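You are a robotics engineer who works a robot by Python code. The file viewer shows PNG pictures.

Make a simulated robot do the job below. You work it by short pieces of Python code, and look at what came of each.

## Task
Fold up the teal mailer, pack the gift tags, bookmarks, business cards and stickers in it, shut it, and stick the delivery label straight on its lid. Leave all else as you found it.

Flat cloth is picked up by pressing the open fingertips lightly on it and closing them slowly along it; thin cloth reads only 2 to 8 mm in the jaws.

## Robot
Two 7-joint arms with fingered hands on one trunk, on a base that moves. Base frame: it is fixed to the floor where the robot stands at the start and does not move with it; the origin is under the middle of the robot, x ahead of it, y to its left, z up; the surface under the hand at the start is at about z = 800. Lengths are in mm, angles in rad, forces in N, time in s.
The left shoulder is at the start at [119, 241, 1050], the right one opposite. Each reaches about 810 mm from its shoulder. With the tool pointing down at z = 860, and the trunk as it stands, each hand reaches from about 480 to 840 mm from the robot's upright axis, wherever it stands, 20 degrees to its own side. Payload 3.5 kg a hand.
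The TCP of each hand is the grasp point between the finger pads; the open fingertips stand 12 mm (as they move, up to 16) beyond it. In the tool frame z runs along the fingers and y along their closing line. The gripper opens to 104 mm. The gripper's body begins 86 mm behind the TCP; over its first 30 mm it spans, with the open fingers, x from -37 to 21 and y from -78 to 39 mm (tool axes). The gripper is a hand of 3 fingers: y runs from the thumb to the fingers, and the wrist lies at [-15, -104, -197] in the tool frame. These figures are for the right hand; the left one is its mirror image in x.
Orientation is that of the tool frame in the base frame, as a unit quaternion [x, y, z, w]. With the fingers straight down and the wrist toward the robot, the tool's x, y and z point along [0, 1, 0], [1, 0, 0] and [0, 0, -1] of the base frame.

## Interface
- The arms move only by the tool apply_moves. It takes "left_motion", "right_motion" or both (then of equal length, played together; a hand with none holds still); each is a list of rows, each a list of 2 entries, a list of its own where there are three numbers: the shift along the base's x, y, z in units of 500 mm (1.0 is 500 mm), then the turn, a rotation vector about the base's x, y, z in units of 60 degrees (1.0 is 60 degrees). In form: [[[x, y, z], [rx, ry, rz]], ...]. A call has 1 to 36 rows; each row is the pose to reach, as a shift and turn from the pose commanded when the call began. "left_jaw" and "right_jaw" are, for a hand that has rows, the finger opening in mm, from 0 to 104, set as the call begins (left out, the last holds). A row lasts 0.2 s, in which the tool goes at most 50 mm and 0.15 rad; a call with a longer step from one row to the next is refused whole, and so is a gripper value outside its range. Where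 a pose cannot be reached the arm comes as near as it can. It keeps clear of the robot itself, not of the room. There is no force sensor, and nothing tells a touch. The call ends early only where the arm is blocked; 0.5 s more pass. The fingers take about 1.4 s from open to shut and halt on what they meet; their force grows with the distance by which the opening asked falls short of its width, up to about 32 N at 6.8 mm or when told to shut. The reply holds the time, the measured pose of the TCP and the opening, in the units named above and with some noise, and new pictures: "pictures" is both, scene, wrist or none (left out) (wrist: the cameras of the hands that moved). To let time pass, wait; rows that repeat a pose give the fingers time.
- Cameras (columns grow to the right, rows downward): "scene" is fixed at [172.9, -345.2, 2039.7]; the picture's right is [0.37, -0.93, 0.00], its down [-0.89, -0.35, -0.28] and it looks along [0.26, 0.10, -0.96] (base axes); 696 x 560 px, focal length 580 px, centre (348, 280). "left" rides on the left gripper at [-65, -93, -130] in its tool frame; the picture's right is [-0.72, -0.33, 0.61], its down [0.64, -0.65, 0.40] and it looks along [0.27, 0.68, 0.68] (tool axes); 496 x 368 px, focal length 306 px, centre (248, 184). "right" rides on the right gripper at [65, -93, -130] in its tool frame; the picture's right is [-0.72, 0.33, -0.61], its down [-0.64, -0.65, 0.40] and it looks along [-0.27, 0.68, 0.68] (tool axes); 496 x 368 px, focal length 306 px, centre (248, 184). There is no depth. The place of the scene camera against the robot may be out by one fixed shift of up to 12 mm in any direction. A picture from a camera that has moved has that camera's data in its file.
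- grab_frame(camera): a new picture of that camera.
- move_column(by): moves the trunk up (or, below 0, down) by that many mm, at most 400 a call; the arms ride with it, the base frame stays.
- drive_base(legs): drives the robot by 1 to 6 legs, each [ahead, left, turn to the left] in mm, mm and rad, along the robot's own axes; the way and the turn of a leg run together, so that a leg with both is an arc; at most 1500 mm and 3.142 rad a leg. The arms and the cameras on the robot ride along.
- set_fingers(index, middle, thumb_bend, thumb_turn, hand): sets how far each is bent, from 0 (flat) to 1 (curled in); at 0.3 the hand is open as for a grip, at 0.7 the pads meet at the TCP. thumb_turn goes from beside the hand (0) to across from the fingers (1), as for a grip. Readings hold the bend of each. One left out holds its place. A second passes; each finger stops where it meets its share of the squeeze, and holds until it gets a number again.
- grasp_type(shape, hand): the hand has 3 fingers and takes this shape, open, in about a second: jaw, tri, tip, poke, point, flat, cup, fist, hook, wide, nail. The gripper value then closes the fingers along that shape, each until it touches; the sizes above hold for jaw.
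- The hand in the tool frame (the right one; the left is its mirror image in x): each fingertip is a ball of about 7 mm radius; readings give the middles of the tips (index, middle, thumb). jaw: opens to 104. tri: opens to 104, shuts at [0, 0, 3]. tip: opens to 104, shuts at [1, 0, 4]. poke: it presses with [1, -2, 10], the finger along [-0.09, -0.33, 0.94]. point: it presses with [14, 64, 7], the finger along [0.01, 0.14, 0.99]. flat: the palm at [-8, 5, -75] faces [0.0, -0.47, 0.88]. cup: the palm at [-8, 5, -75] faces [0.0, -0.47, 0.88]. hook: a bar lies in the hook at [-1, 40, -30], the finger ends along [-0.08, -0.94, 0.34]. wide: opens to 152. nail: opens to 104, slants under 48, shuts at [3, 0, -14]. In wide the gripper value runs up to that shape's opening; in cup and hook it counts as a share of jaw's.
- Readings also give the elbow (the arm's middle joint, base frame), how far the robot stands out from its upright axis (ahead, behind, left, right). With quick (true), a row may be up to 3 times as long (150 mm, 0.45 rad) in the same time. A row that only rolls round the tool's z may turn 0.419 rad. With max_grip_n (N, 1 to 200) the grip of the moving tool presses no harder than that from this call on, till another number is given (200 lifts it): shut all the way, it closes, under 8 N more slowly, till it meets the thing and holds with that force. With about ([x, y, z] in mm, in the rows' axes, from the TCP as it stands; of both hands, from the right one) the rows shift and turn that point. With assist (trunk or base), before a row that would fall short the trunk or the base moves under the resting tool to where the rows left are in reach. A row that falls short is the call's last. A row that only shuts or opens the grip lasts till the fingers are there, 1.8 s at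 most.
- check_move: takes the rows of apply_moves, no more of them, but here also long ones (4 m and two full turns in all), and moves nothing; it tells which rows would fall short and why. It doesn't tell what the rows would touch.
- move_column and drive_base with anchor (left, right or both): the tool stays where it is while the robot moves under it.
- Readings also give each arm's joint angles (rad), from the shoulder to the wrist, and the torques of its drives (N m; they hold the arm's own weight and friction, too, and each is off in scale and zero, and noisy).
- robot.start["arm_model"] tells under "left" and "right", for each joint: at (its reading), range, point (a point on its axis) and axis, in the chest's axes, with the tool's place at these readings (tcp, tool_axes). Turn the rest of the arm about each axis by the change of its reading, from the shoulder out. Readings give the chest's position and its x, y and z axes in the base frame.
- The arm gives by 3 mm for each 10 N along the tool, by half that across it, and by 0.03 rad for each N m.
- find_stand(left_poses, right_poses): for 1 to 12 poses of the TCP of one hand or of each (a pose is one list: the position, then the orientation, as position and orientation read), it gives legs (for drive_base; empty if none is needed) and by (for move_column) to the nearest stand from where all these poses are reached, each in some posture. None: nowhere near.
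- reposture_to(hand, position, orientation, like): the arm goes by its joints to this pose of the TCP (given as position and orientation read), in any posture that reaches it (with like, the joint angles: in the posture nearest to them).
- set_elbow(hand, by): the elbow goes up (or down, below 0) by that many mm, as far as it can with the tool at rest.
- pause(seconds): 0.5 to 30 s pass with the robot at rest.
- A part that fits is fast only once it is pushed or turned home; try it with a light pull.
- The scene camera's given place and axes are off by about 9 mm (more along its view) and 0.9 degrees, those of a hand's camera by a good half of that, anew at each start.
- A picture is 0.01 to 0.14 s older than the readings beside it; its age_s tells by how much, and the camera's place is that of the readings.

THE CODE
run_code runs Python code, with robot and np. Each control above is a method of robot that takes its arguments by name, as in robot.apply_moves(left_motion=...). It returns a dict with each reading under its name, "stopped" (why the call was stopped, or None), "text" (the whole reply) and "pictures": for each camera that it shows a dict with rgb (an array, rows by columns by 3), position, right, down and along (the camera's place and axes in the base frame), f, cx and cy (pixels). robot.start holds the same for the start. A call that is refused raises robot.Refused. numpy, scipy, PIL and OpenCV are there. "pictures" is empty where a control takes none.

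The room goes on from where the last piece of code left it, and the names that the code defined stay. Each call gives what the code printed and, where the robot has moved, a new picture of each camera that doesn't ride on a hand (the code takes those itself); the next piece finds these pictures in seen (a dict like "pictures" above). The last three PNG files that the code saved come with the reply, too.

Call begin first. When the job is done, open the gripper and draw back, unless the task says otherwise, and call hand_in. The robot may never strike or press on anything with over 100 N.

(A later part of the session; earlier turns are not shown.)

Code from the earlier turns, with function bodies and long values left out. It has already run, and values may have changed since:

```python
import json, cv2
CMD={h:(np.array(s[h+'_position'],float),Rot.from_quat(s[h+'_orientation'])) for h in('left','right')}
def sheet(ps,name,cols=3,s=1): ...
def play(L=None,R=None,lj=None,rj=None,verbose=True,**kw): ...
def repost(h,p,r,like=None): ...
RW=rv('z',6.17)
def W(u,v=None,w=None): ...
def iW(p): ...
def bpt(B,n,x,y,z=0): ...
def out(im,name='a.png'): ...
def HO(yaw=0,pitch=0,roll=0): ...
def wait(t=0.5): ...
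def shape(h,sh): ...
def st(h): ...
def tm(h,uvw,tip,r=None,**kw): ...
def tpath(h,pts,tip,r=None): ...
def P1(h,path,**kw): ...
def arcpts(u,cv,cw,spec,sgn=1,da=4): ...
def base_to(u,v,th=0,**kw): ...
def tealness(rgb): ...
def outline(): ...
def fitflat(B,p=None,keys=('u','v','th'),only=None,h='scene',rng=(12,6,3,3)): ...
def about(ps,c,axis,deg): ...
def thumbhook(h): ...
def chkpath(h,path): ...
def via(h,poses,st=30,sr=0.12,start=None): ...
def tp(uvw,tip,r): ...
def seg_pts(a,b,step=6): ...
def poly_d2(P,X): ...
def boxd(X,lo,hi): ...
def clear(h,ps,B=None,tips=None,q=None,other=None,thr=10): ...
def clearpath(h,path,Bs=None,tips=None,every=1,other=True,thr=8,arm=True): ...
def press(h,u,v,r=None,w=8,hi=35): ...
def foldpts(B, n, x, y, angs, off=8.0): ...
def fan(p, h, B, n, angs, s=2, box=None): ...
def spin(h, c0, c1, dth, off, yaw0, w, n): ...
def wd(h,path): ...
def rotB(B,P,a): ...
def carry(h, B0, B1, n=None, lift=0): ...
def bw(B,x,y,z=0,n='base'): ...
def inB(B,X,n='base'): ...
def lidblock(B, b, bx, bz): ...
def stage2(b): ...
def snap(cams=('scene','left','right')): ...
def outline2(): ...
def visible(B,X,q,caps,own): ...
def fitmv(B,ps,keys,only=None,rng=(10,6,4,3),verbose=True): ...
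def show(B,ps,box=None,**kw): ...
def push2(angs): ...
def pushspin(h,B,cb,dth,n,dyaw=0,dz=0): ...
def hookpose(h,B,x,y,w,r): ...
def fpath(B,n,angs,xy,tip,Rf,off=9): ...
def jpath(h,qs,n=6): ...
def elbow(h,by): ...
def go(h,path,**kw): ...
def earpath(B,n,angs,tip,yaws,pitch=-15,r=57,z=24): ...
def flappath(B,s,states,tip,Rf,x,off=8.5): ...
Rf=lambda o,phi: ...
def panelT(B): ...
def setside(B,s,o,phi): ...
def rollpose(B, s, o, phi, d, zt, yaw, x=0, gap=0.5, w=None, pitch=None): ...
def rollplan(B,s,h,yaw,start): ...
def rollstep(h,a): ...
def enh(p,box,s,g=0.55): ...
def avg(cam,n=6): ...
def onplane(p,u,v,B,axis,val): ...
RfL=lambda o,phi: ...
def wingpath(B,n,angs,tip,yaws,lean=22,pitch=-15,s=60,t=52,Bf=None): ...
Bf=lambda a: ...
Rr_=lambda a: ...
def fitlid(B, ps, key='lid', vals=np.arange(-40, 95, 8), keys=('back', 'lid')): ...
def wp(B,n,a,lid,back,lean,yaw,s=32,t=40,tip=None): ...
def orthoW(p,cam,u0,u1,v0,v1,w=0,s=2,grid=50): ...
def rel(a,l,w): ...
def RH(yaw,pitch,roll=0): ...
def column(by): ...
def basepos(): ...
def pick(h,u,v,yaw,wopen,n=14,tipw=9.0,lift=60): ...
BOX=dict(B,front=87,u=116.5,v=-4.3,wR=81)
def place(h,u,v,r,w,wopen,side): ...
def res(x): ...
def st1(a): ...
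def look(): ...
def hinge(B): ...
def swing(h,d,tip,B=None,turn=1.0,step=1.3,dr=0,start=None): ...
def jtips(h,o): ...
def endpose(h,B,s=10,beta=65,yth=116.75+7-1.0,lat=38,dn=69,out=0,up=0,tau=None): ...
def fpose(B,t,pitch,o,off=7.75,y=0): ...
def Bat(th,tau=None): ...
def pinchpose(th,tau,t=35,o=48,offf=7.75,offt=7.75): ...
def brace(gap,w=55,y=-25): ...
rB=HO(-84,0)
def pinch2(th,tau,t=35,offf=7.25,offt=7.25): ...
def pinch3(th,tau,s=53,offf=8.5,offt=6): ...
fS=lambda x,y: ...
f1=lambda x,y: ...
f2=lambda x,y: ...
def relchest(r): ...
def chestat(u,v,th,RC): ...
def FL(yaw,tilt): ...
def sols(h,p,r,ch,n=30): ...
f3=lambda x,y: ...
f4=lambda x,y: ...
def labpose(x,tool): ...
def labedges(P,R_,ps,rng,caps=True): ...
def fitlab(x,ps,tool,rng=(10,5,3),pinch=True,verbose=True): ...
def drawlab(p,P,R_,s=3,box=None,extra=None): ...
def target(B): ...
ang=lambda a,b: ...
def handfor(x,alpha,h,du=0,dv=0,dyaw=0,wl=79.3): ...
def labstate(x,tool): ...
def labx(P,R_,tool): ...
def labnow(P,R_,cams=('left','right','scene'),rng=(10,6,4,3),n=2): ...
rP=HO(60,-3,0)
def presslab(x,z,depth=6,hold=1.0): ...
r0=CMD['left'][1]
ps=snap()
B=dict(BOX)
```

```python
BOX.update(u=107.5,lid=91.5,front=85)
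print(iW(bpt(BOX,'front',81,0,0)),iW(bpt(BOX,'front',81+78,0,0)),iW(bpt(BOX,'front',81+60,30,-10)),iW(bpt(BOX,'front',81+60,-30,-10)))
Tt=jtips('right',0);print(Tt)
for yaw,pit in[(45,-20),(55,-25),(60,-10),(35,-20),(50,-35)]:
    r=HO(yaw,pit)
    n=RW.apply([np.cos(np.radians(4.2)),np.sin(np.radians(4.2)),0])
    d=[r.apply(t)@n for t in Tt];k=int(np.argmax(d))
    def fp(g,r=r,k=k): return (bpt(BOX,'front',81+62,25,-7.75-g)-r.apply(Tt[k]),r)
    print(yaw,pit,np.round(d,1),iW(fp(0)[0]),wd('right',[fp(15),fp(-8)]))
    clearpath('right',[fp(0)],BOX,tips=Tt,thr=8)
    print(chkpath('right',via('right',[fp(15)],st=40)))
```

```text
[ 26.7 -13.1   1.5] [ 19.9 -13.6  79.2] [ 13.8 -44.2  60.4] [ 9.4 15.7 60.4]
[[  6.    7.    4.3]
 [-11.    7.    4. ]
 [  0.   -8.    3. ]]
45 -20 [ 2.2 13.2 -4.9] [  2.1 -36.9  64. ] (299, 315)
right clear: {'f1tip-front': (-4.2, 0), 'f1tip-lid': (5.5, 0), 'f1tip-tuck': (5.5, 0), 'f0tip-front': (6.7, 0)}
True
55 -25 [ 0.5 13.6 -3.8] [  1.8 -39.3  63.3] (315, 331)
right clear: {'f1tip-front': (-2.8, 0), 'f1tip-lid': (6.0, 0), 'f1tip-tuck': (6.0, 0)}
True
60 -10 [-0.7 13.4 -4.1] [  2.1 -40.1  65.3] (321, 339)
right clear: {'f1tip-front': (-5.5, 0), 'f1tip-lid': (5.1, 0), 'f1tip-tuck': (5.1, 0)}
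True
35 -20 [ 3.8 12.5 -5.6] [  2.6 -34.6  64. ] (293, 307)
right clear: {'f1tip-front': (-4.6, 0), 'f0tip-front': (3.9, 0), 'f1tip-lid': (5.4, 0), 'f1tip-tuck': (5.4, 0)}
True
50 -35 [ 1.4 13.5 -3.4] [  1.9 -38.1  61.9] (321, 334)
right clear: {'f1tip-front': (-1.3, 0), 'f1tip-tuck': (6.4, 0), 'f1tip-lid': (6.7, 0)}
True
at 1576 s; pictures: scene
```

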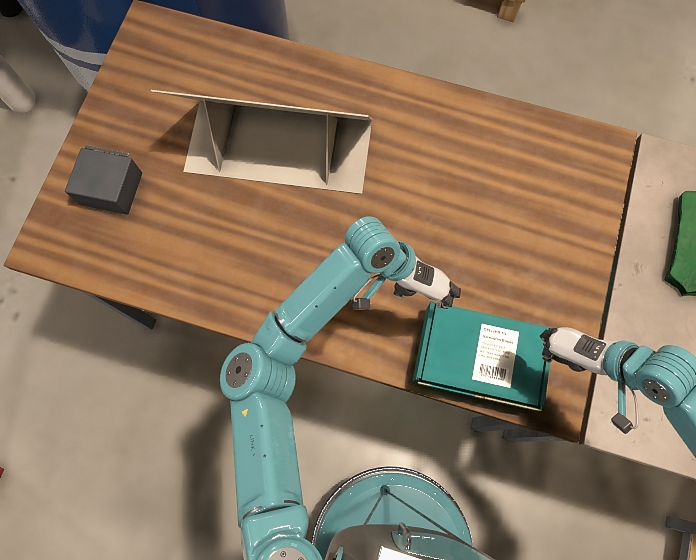

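```python
rF=HO(50,-40)
def fp(g): return (bpt(BOX,'front',81+64,25,-7.75-g)-rF.apply(Tt[1]),rF)
b=brace(14,57,25)
pl=via('left',[(b[0]+[0,0,120],rB),b],st=20)
print(wd('left',pl)); clearpath('left',pl,BOX,tips=jtips('left',60),thr=8)
f=fp(22)
pr=via('right',[(f[0]+[0,0,110],rF),f],st=20)
print(wd('right',pr)); clearpath('right',pr,BOX,tips=Tt,thr=8)
go('right',pr); go('left',pl)
go('left',via('left',[brace(3,57,25)],st=3))
go('right',via('right',[fp(8)],st=3))
st('left');st('right')
ps=snap();show(BOX,ps)
```

```text
(491, 576)
left clear: {}
(246, 387)
right clear: {}
right [ 302.6 -581.4  862.8] err [-0.5 -0.2  1.6] roterr [ 0.3 -0.1  0.3] w 0.3
   q [0.145, 0.733, -0.846, 2.15, 0.04, -0.244, 0.452] elbow [-307.2 -434.1  170. ]
left [ 524.  -503.6  863.3] err [-3.2  0.8  0.9] roterr [ 0.  -0.1  0.1] w 57.7
   q [1.258, -0.012, -0.853, 0.524, 1.346, -1.222, -1.194] elbow [-49.2 207.5 300.1]
left [ 515.9 -505.1  862.5] err [-0.5  1.3  0.7] roterr [ 0.1 -0.2  0.2] w 57.7
   q [1.227, 0.056, -0.934, 0.677, 1.388, -1.206, -1.101] elbow [-53.  227.9 286.4]
right [ 315.3 -577.5  863.1] err [-1.5  1.2  0.7] roterr [ 0.3 -0.1  0.3] w 0.3
   q [0.199, 0.726, -0.867, 2.119, 0.068, -0.246, 0.456] elbow [-296.2 -432.2  170.1]
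left W [199.5  12.9  62.6] err [-0.5  1.1  0.8] tips [[197.5, -24.7, 58.7], [215.0, -22.7, 58.4], [195.1, 51.5, 59.3]] w 57.7
right W [ -7.6 -37.3  63.1] err [-1.4  1.3  0.7] tips [[-11.5, -32.2, 60.1], [3.4, -43.4, 62.4], [-6.0, -37.8, 63.2]] w 0.3
at 1586 s; pictures: scene, a.png, s.png
```

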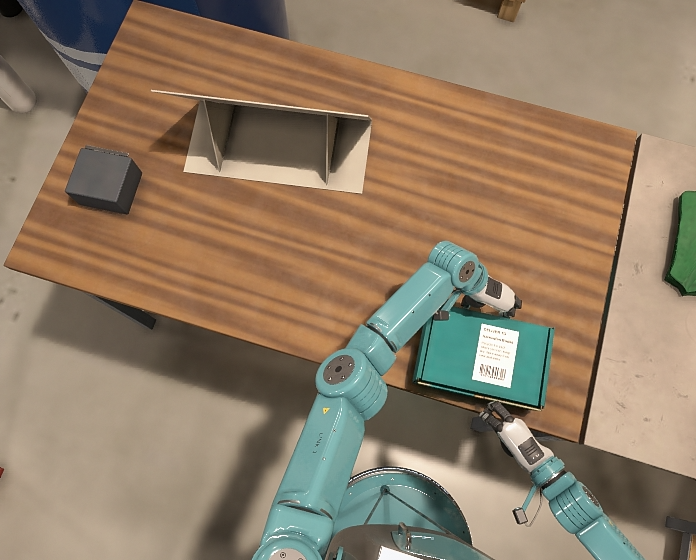

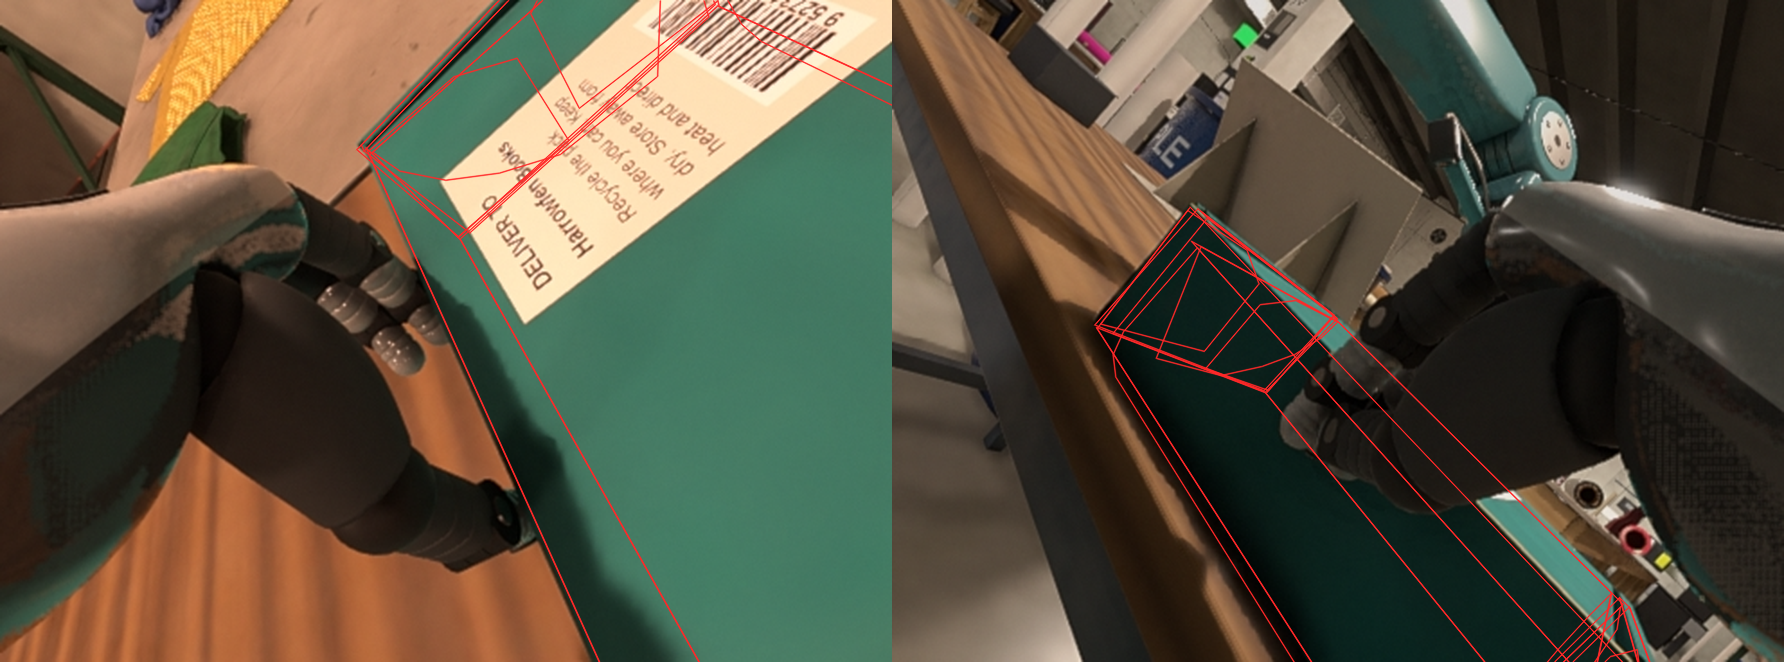

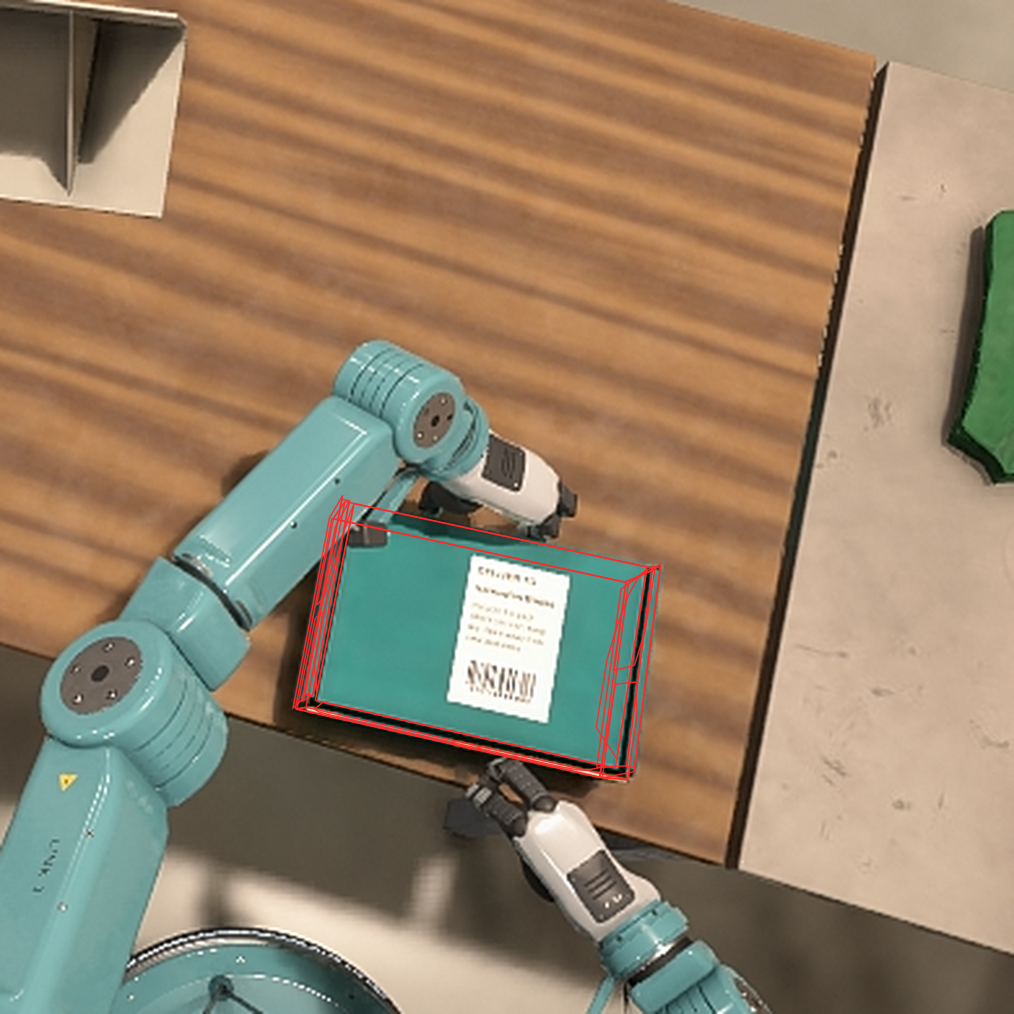

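```python
go('left',via('left',[brace(0,57,25)],st=1.5))
ims=[]
def lookb():
    p=avg('scene',2);p['cam']='scene';return enh(p,(405,290,565,420),4,0.8)
ims.append(lookb())
for g in (0,-4,-8):
    play(R=via('right',[fp(g)],st=1.2),verbose=False);st('right');st('left');ims.append(lookb())
out(np.vstack([np.hstack(ims[:2]),np.hstack(ims[2:])]),'a.png')
```

```text
left [ 512.2 -504.5  861.7] err [-1.2  2.4  0.1] roterr [-0.   0.1  0.2] w 60.3
   q [1.211, 0.075, -0.935, 0.723, 1.382, -1.208, -1.077] elbow [-55.8 234.8 281.4]
right W [  0.6 -37.8  63.3] err [-1.1  0.3  0.2] tips [[-3.3, -32.6, 60.4], [11.5, -43.8, 62.4], [2.2, -38.3, 63.4]] w 0.3
left W [196.8  14.   60.7] err [-0.2  2.4 -0.9] tips [[194.8, -22.4, 56.8], [212.3, -21.6, 56.5], [192.4, 52.6, 57.4]] w 59.5
right W [  1.5 -38.   64.3] err [-4.2 -0.2  0.8] tips [[-2.4, -32.8, 61.4], [12.4, -44.0, 63.4], [3.0, -38.5, 64.4]] w 0.3
left W [197.   14.3  62. ] err [-0.1  2.7  0.4] tips [[195.2, -23.2, 58.6], [212.6, -21.3, 57.8], [192.4, 52.8, 58.7]] w 59.5
right W [  6.2 -38.1  64.3] err [-3.5 -0.6  0.5] tips [[2.3, -32.9, 61.4], [15.7, -44.9, 62.5], [7.8, -38.6, 64.4]] w 0.3
left W [199.   14.9  62.2] err [1.9 3.3 0.6] tips [[198.6, -21.4, 58.5], [214.8, -20.6, 57.9], [194.2, 53.4, 59.0]] w 59.5
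at 1591 s; pictures: scene, a.png
```

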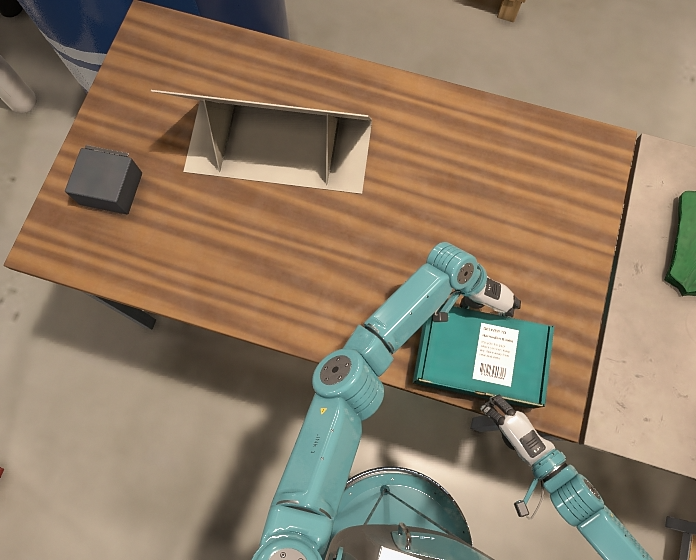

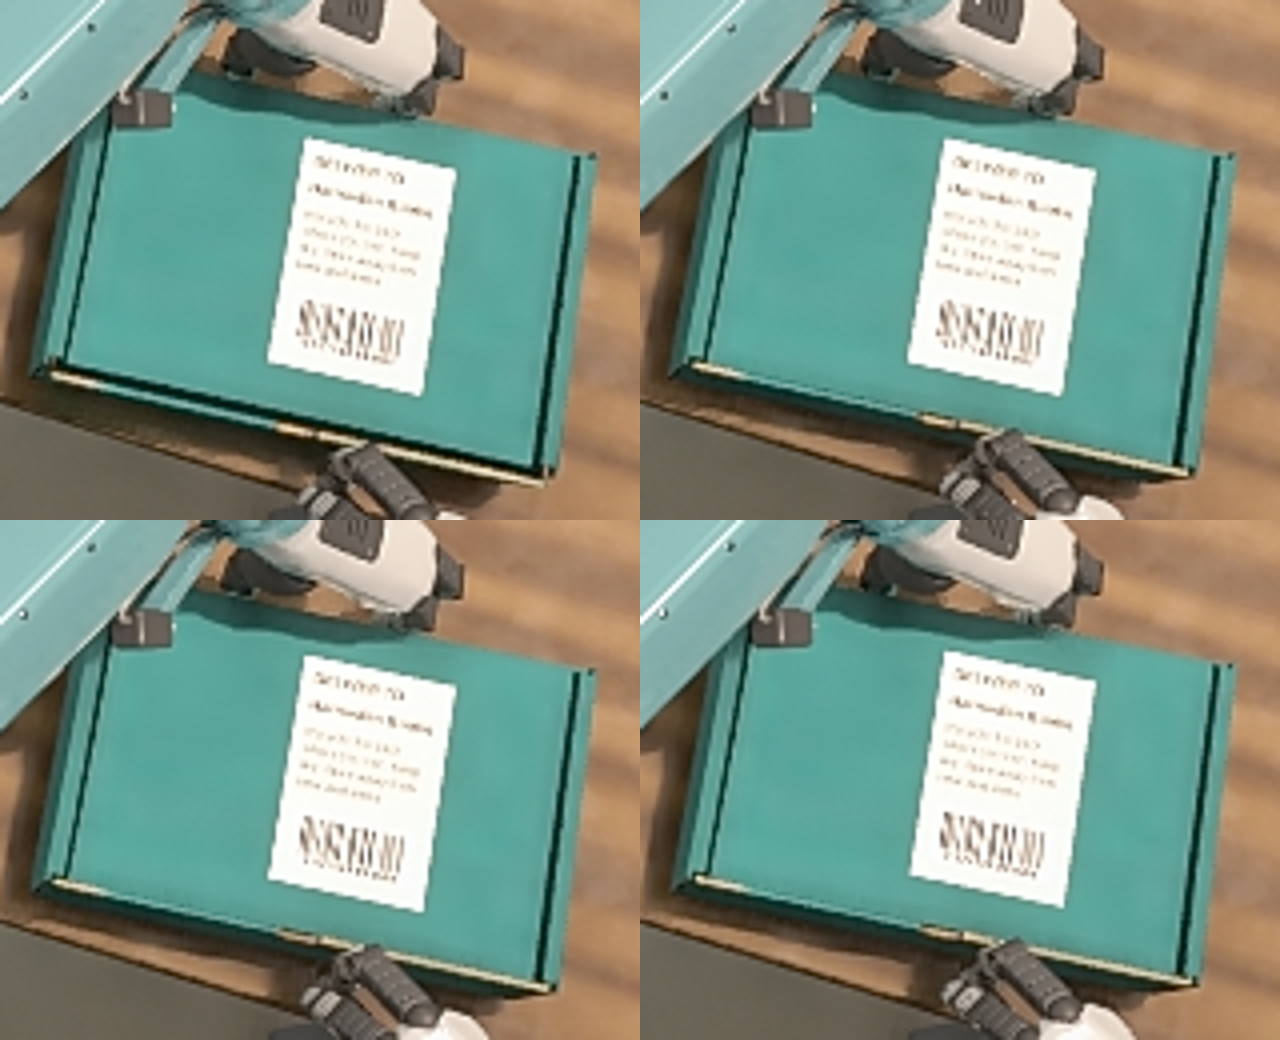

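```python
wait(2)
play(R=via('right',[fp(3),fp(25)],st=2),verbose=False)
go('left',via('left',[brace(14,57,25)],st=3))
ims=[lookb()];wait(5);ims.append(lookb())
b=brace(14,57,25)
go('left',via('left',[(b[0]+[0,0,90],rB),(W(150,150,190),rB)],st=20))
go('right',via('right',[(fp(25)[0]+[0,0,90],rF),(W(90,-130,190),HO(70,-3))],st=20))
ps=snap()
B=dict(BOX);B.update(u=110,front=87)
B=fitmv(B,ps,['u','v','th','front','lid','back'],rng=(5,4,3))
out(np.hstack(ims),'b.png')
sheet([enh(p,(0,0,496,368),2,0.8) for p in ps[1:]],'a.png',2)
```

```text
left [ 525.3 -503.2  861.5] err [-1.9  1.2 -0.9] roterr [0.1 0.  0.1] w 59.6
   q [1.271, -0.003, -0.913, 0.517, 1.405, -1.204, -1.196] elbow [-48.5 207.1 302.2]
left [ 451.4 -371.5  992.1] err [-0.4  2.8  2.1] roterr [ 0.  -0.1  0. ] w 59.6
   q [1.201, 0.553, -0.78, 1.381, 1.524, -1.52, -0.829] elbow [-84.  371.8 302.3]
right [ 420.6 -656.4  990.3] err [-1.7  2.8  0.3] roterr [0.  0.1 0. ] w 0.3
   q [1.323, 0.822, -1.171, 1.854, 1.552, -1.08, -0.29] elbow [-113.8 -450.9  338.6]
fit {'u': 103.2, 'v': -8.6, 'th': 184.2, 'front': 88.3, 'lid': 89.7, 'back': 91.6} n [133, 88, 110] med 1.06
at 1610 s; pictures: scene, b.png, a.png
```

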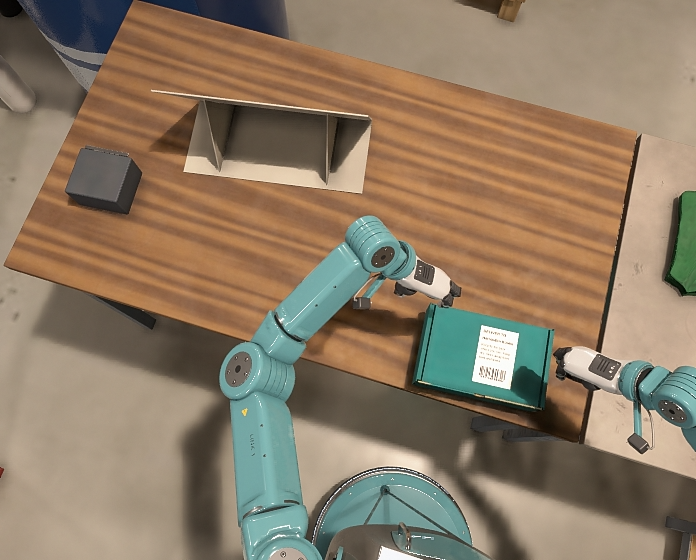

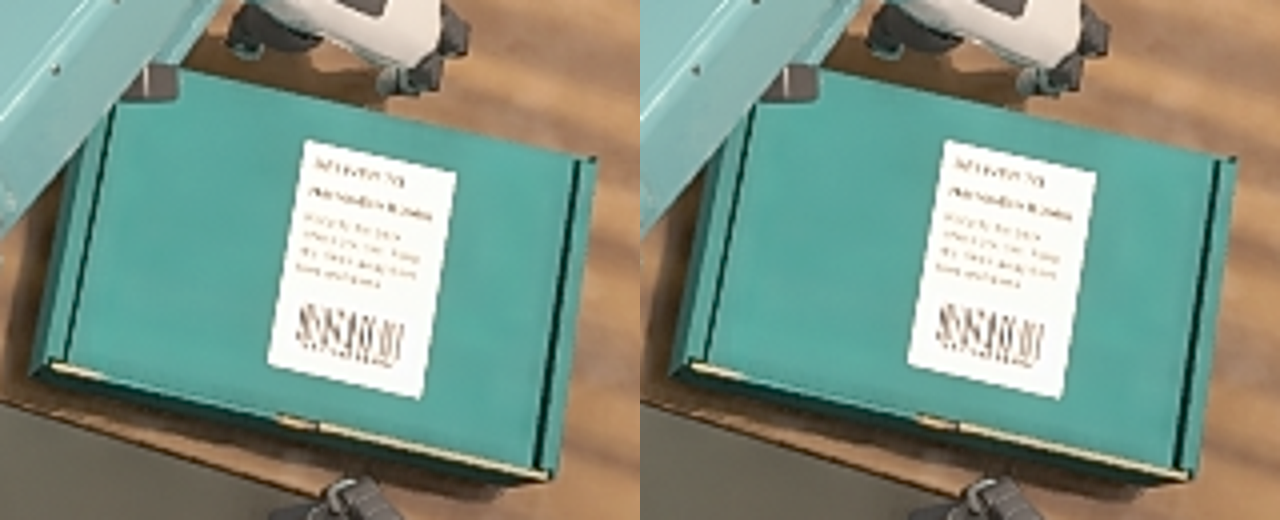

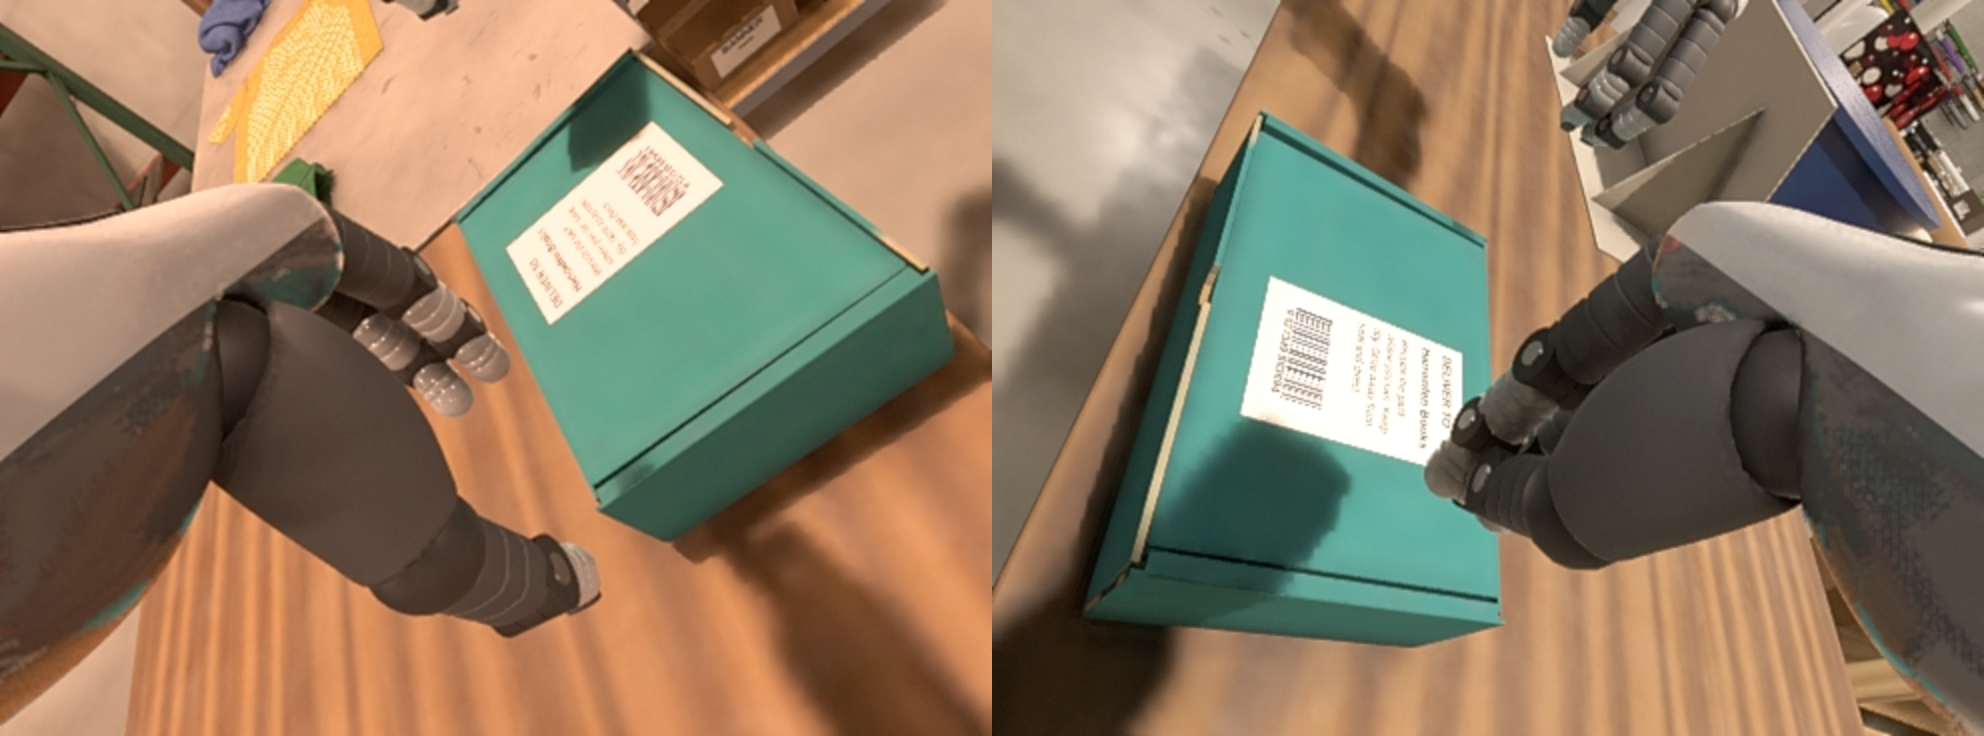

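```python
go('left',via('left',[(W(90,280,270),HO(-50,0))],st=25),lj=100)
go('right',via('right',[(W(70,-270,270),HO(50,0))],st=25),rj=100)
wait(15)
p=avg('scene',6);p['cam']='scene'
s0=robot.start['pictures']['scene']['rgb']
out(np.hstack([cv2.resize(s0,None,fx=1.4,fy=1.4),cv2.resize(np.clip(p['rgb'],0,255).astype(np.uint8),None,fx=1.4,fy=1.4)]),'a.png')
out(enh(p,(405,290,565,420),6,0.9),'b.png')
st('left');st('right')
```

```text
left [ 377.4 -249.  1070.7] err [-0.8  2.5  0.7] roterr [-0.1 -0.  -0. ] w 95.9
   q [1.07, 1.042, -0.538, 1.854, 1.546, -1.471, -0.234] elbow [-184.5  486.9  331.9]
right [ 416.9 -802.9 1070.5] err [-0.5 -2.4  0.5] roterr [ 0.2 -0.1  0.1] w 97.1
   q [1.395, 1.21, -1.011, 1.977, 1.67, -1.225, -0.134] elbow [-202.4 -520.7  385.6]
left W [ 89.8 282.6 270.7] err [-0.2  2.6  0.7] tips [[121.7, 235.0, 268.6], [134.7, 245.7, 266.7], [53.1, 326.8, 268.5]] w 95.9
right W [  69.2 -272.3  270.5] err [-0.8 -2.3  0.5] tips [[99.4, -226.4, 266.9], [114.3, -235.1, 266.6], [32.3, -317.9, 268.4]] w 97.1
at 1629 s; pictures: scene, a.png, b.png
```

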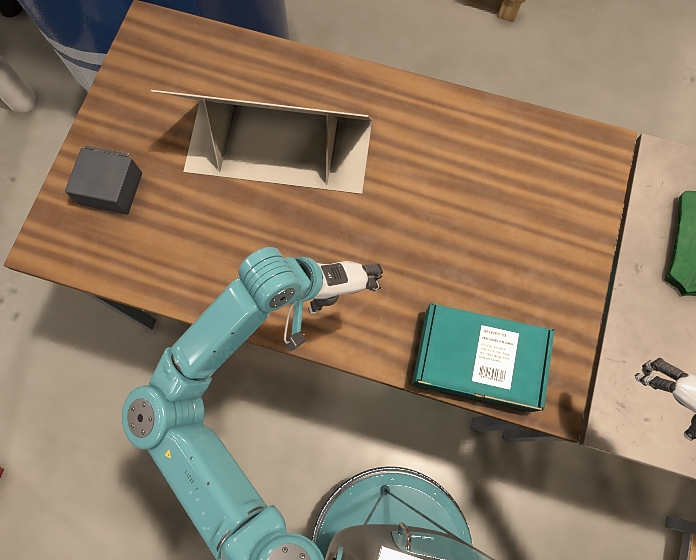

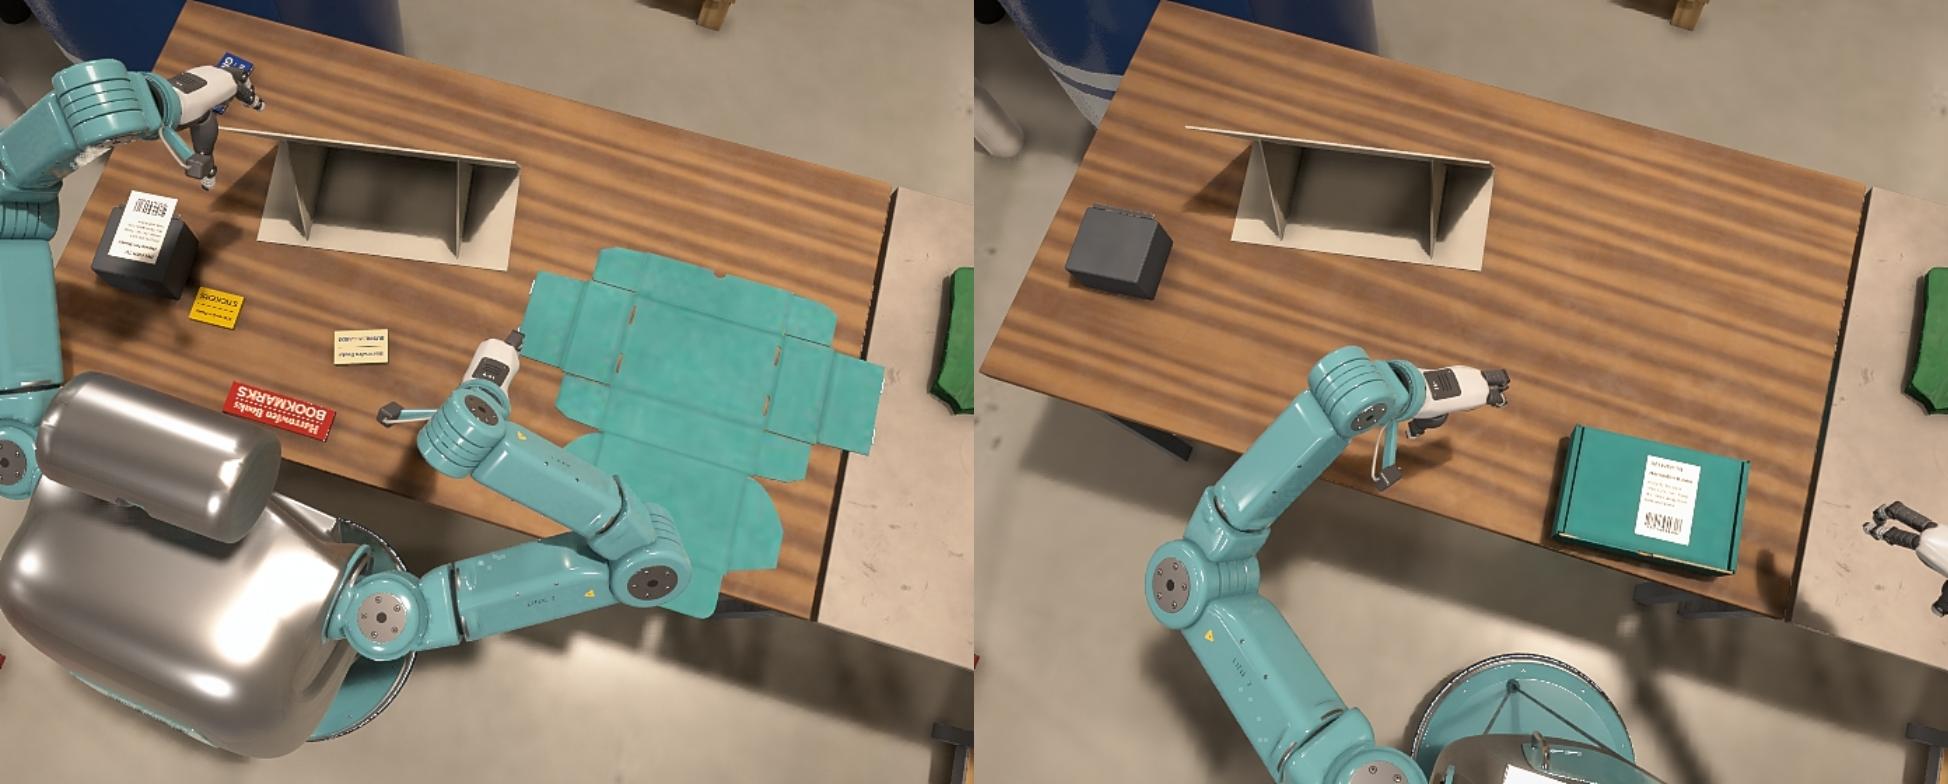

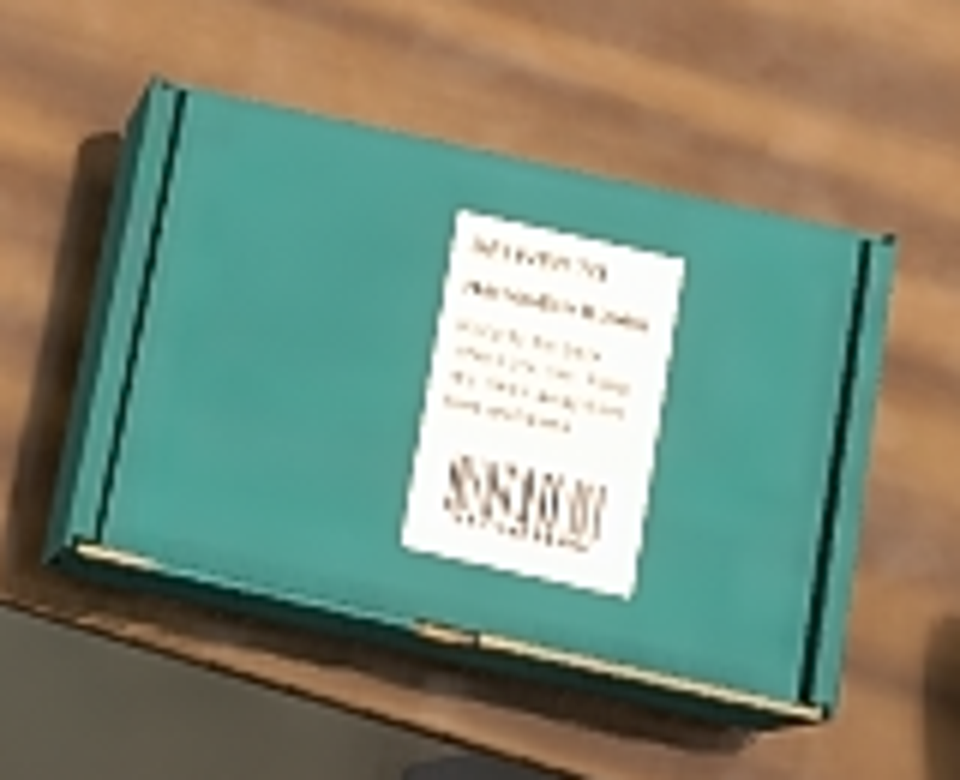

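```python
im=orthoW(p,'scene',0,210,-160,140,w=79,s=4,grid=0).astype(np.uint8)
m=(im.min(2)>200).astype(np.uint8)
m=cv2.morphologyEx(m,cv2.MORPH_OPEN,np.ones((9,9)))
m=cv2.morphologyEx(m,cv2.MORPH_CLOSE,np.ones((41,41)))
c=max(cv2.findContours(m,cv2.RETR_EXTERNAL,cv2.CHAIN_APPROX_NONE)[0],key=cv2.contourArea)
rc=cv2.minAreaRect(c);print('label',np.array(rc[1])/4,rc[2])
t=((im[...,1].astype(int)-im[...,0])>25).astype(np.uint8)
xs=np.arange(200,950);ys=[np.argmax(t[:,x]) for x in xs]
print('hinge edge deg',np.degrees(np.arctan(np.polyfit(xs,ys,1)[0])))
out(im,'a.png')
```

```text
label [115.4  76.8] 86.29156494140625
hinge edge deg -4.2065236447059995
at 1629 s; pictures: a.png
```

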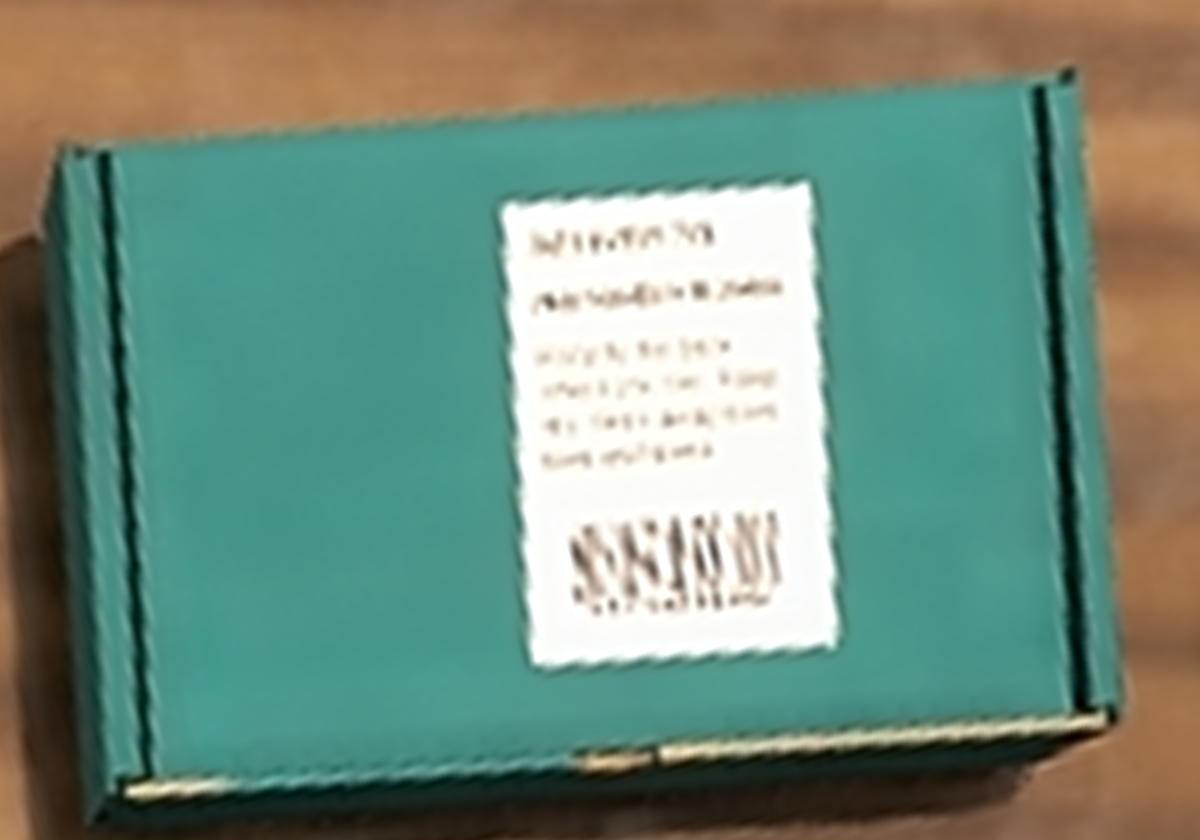

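Request:
hand_in()

```text
Handed in.
```

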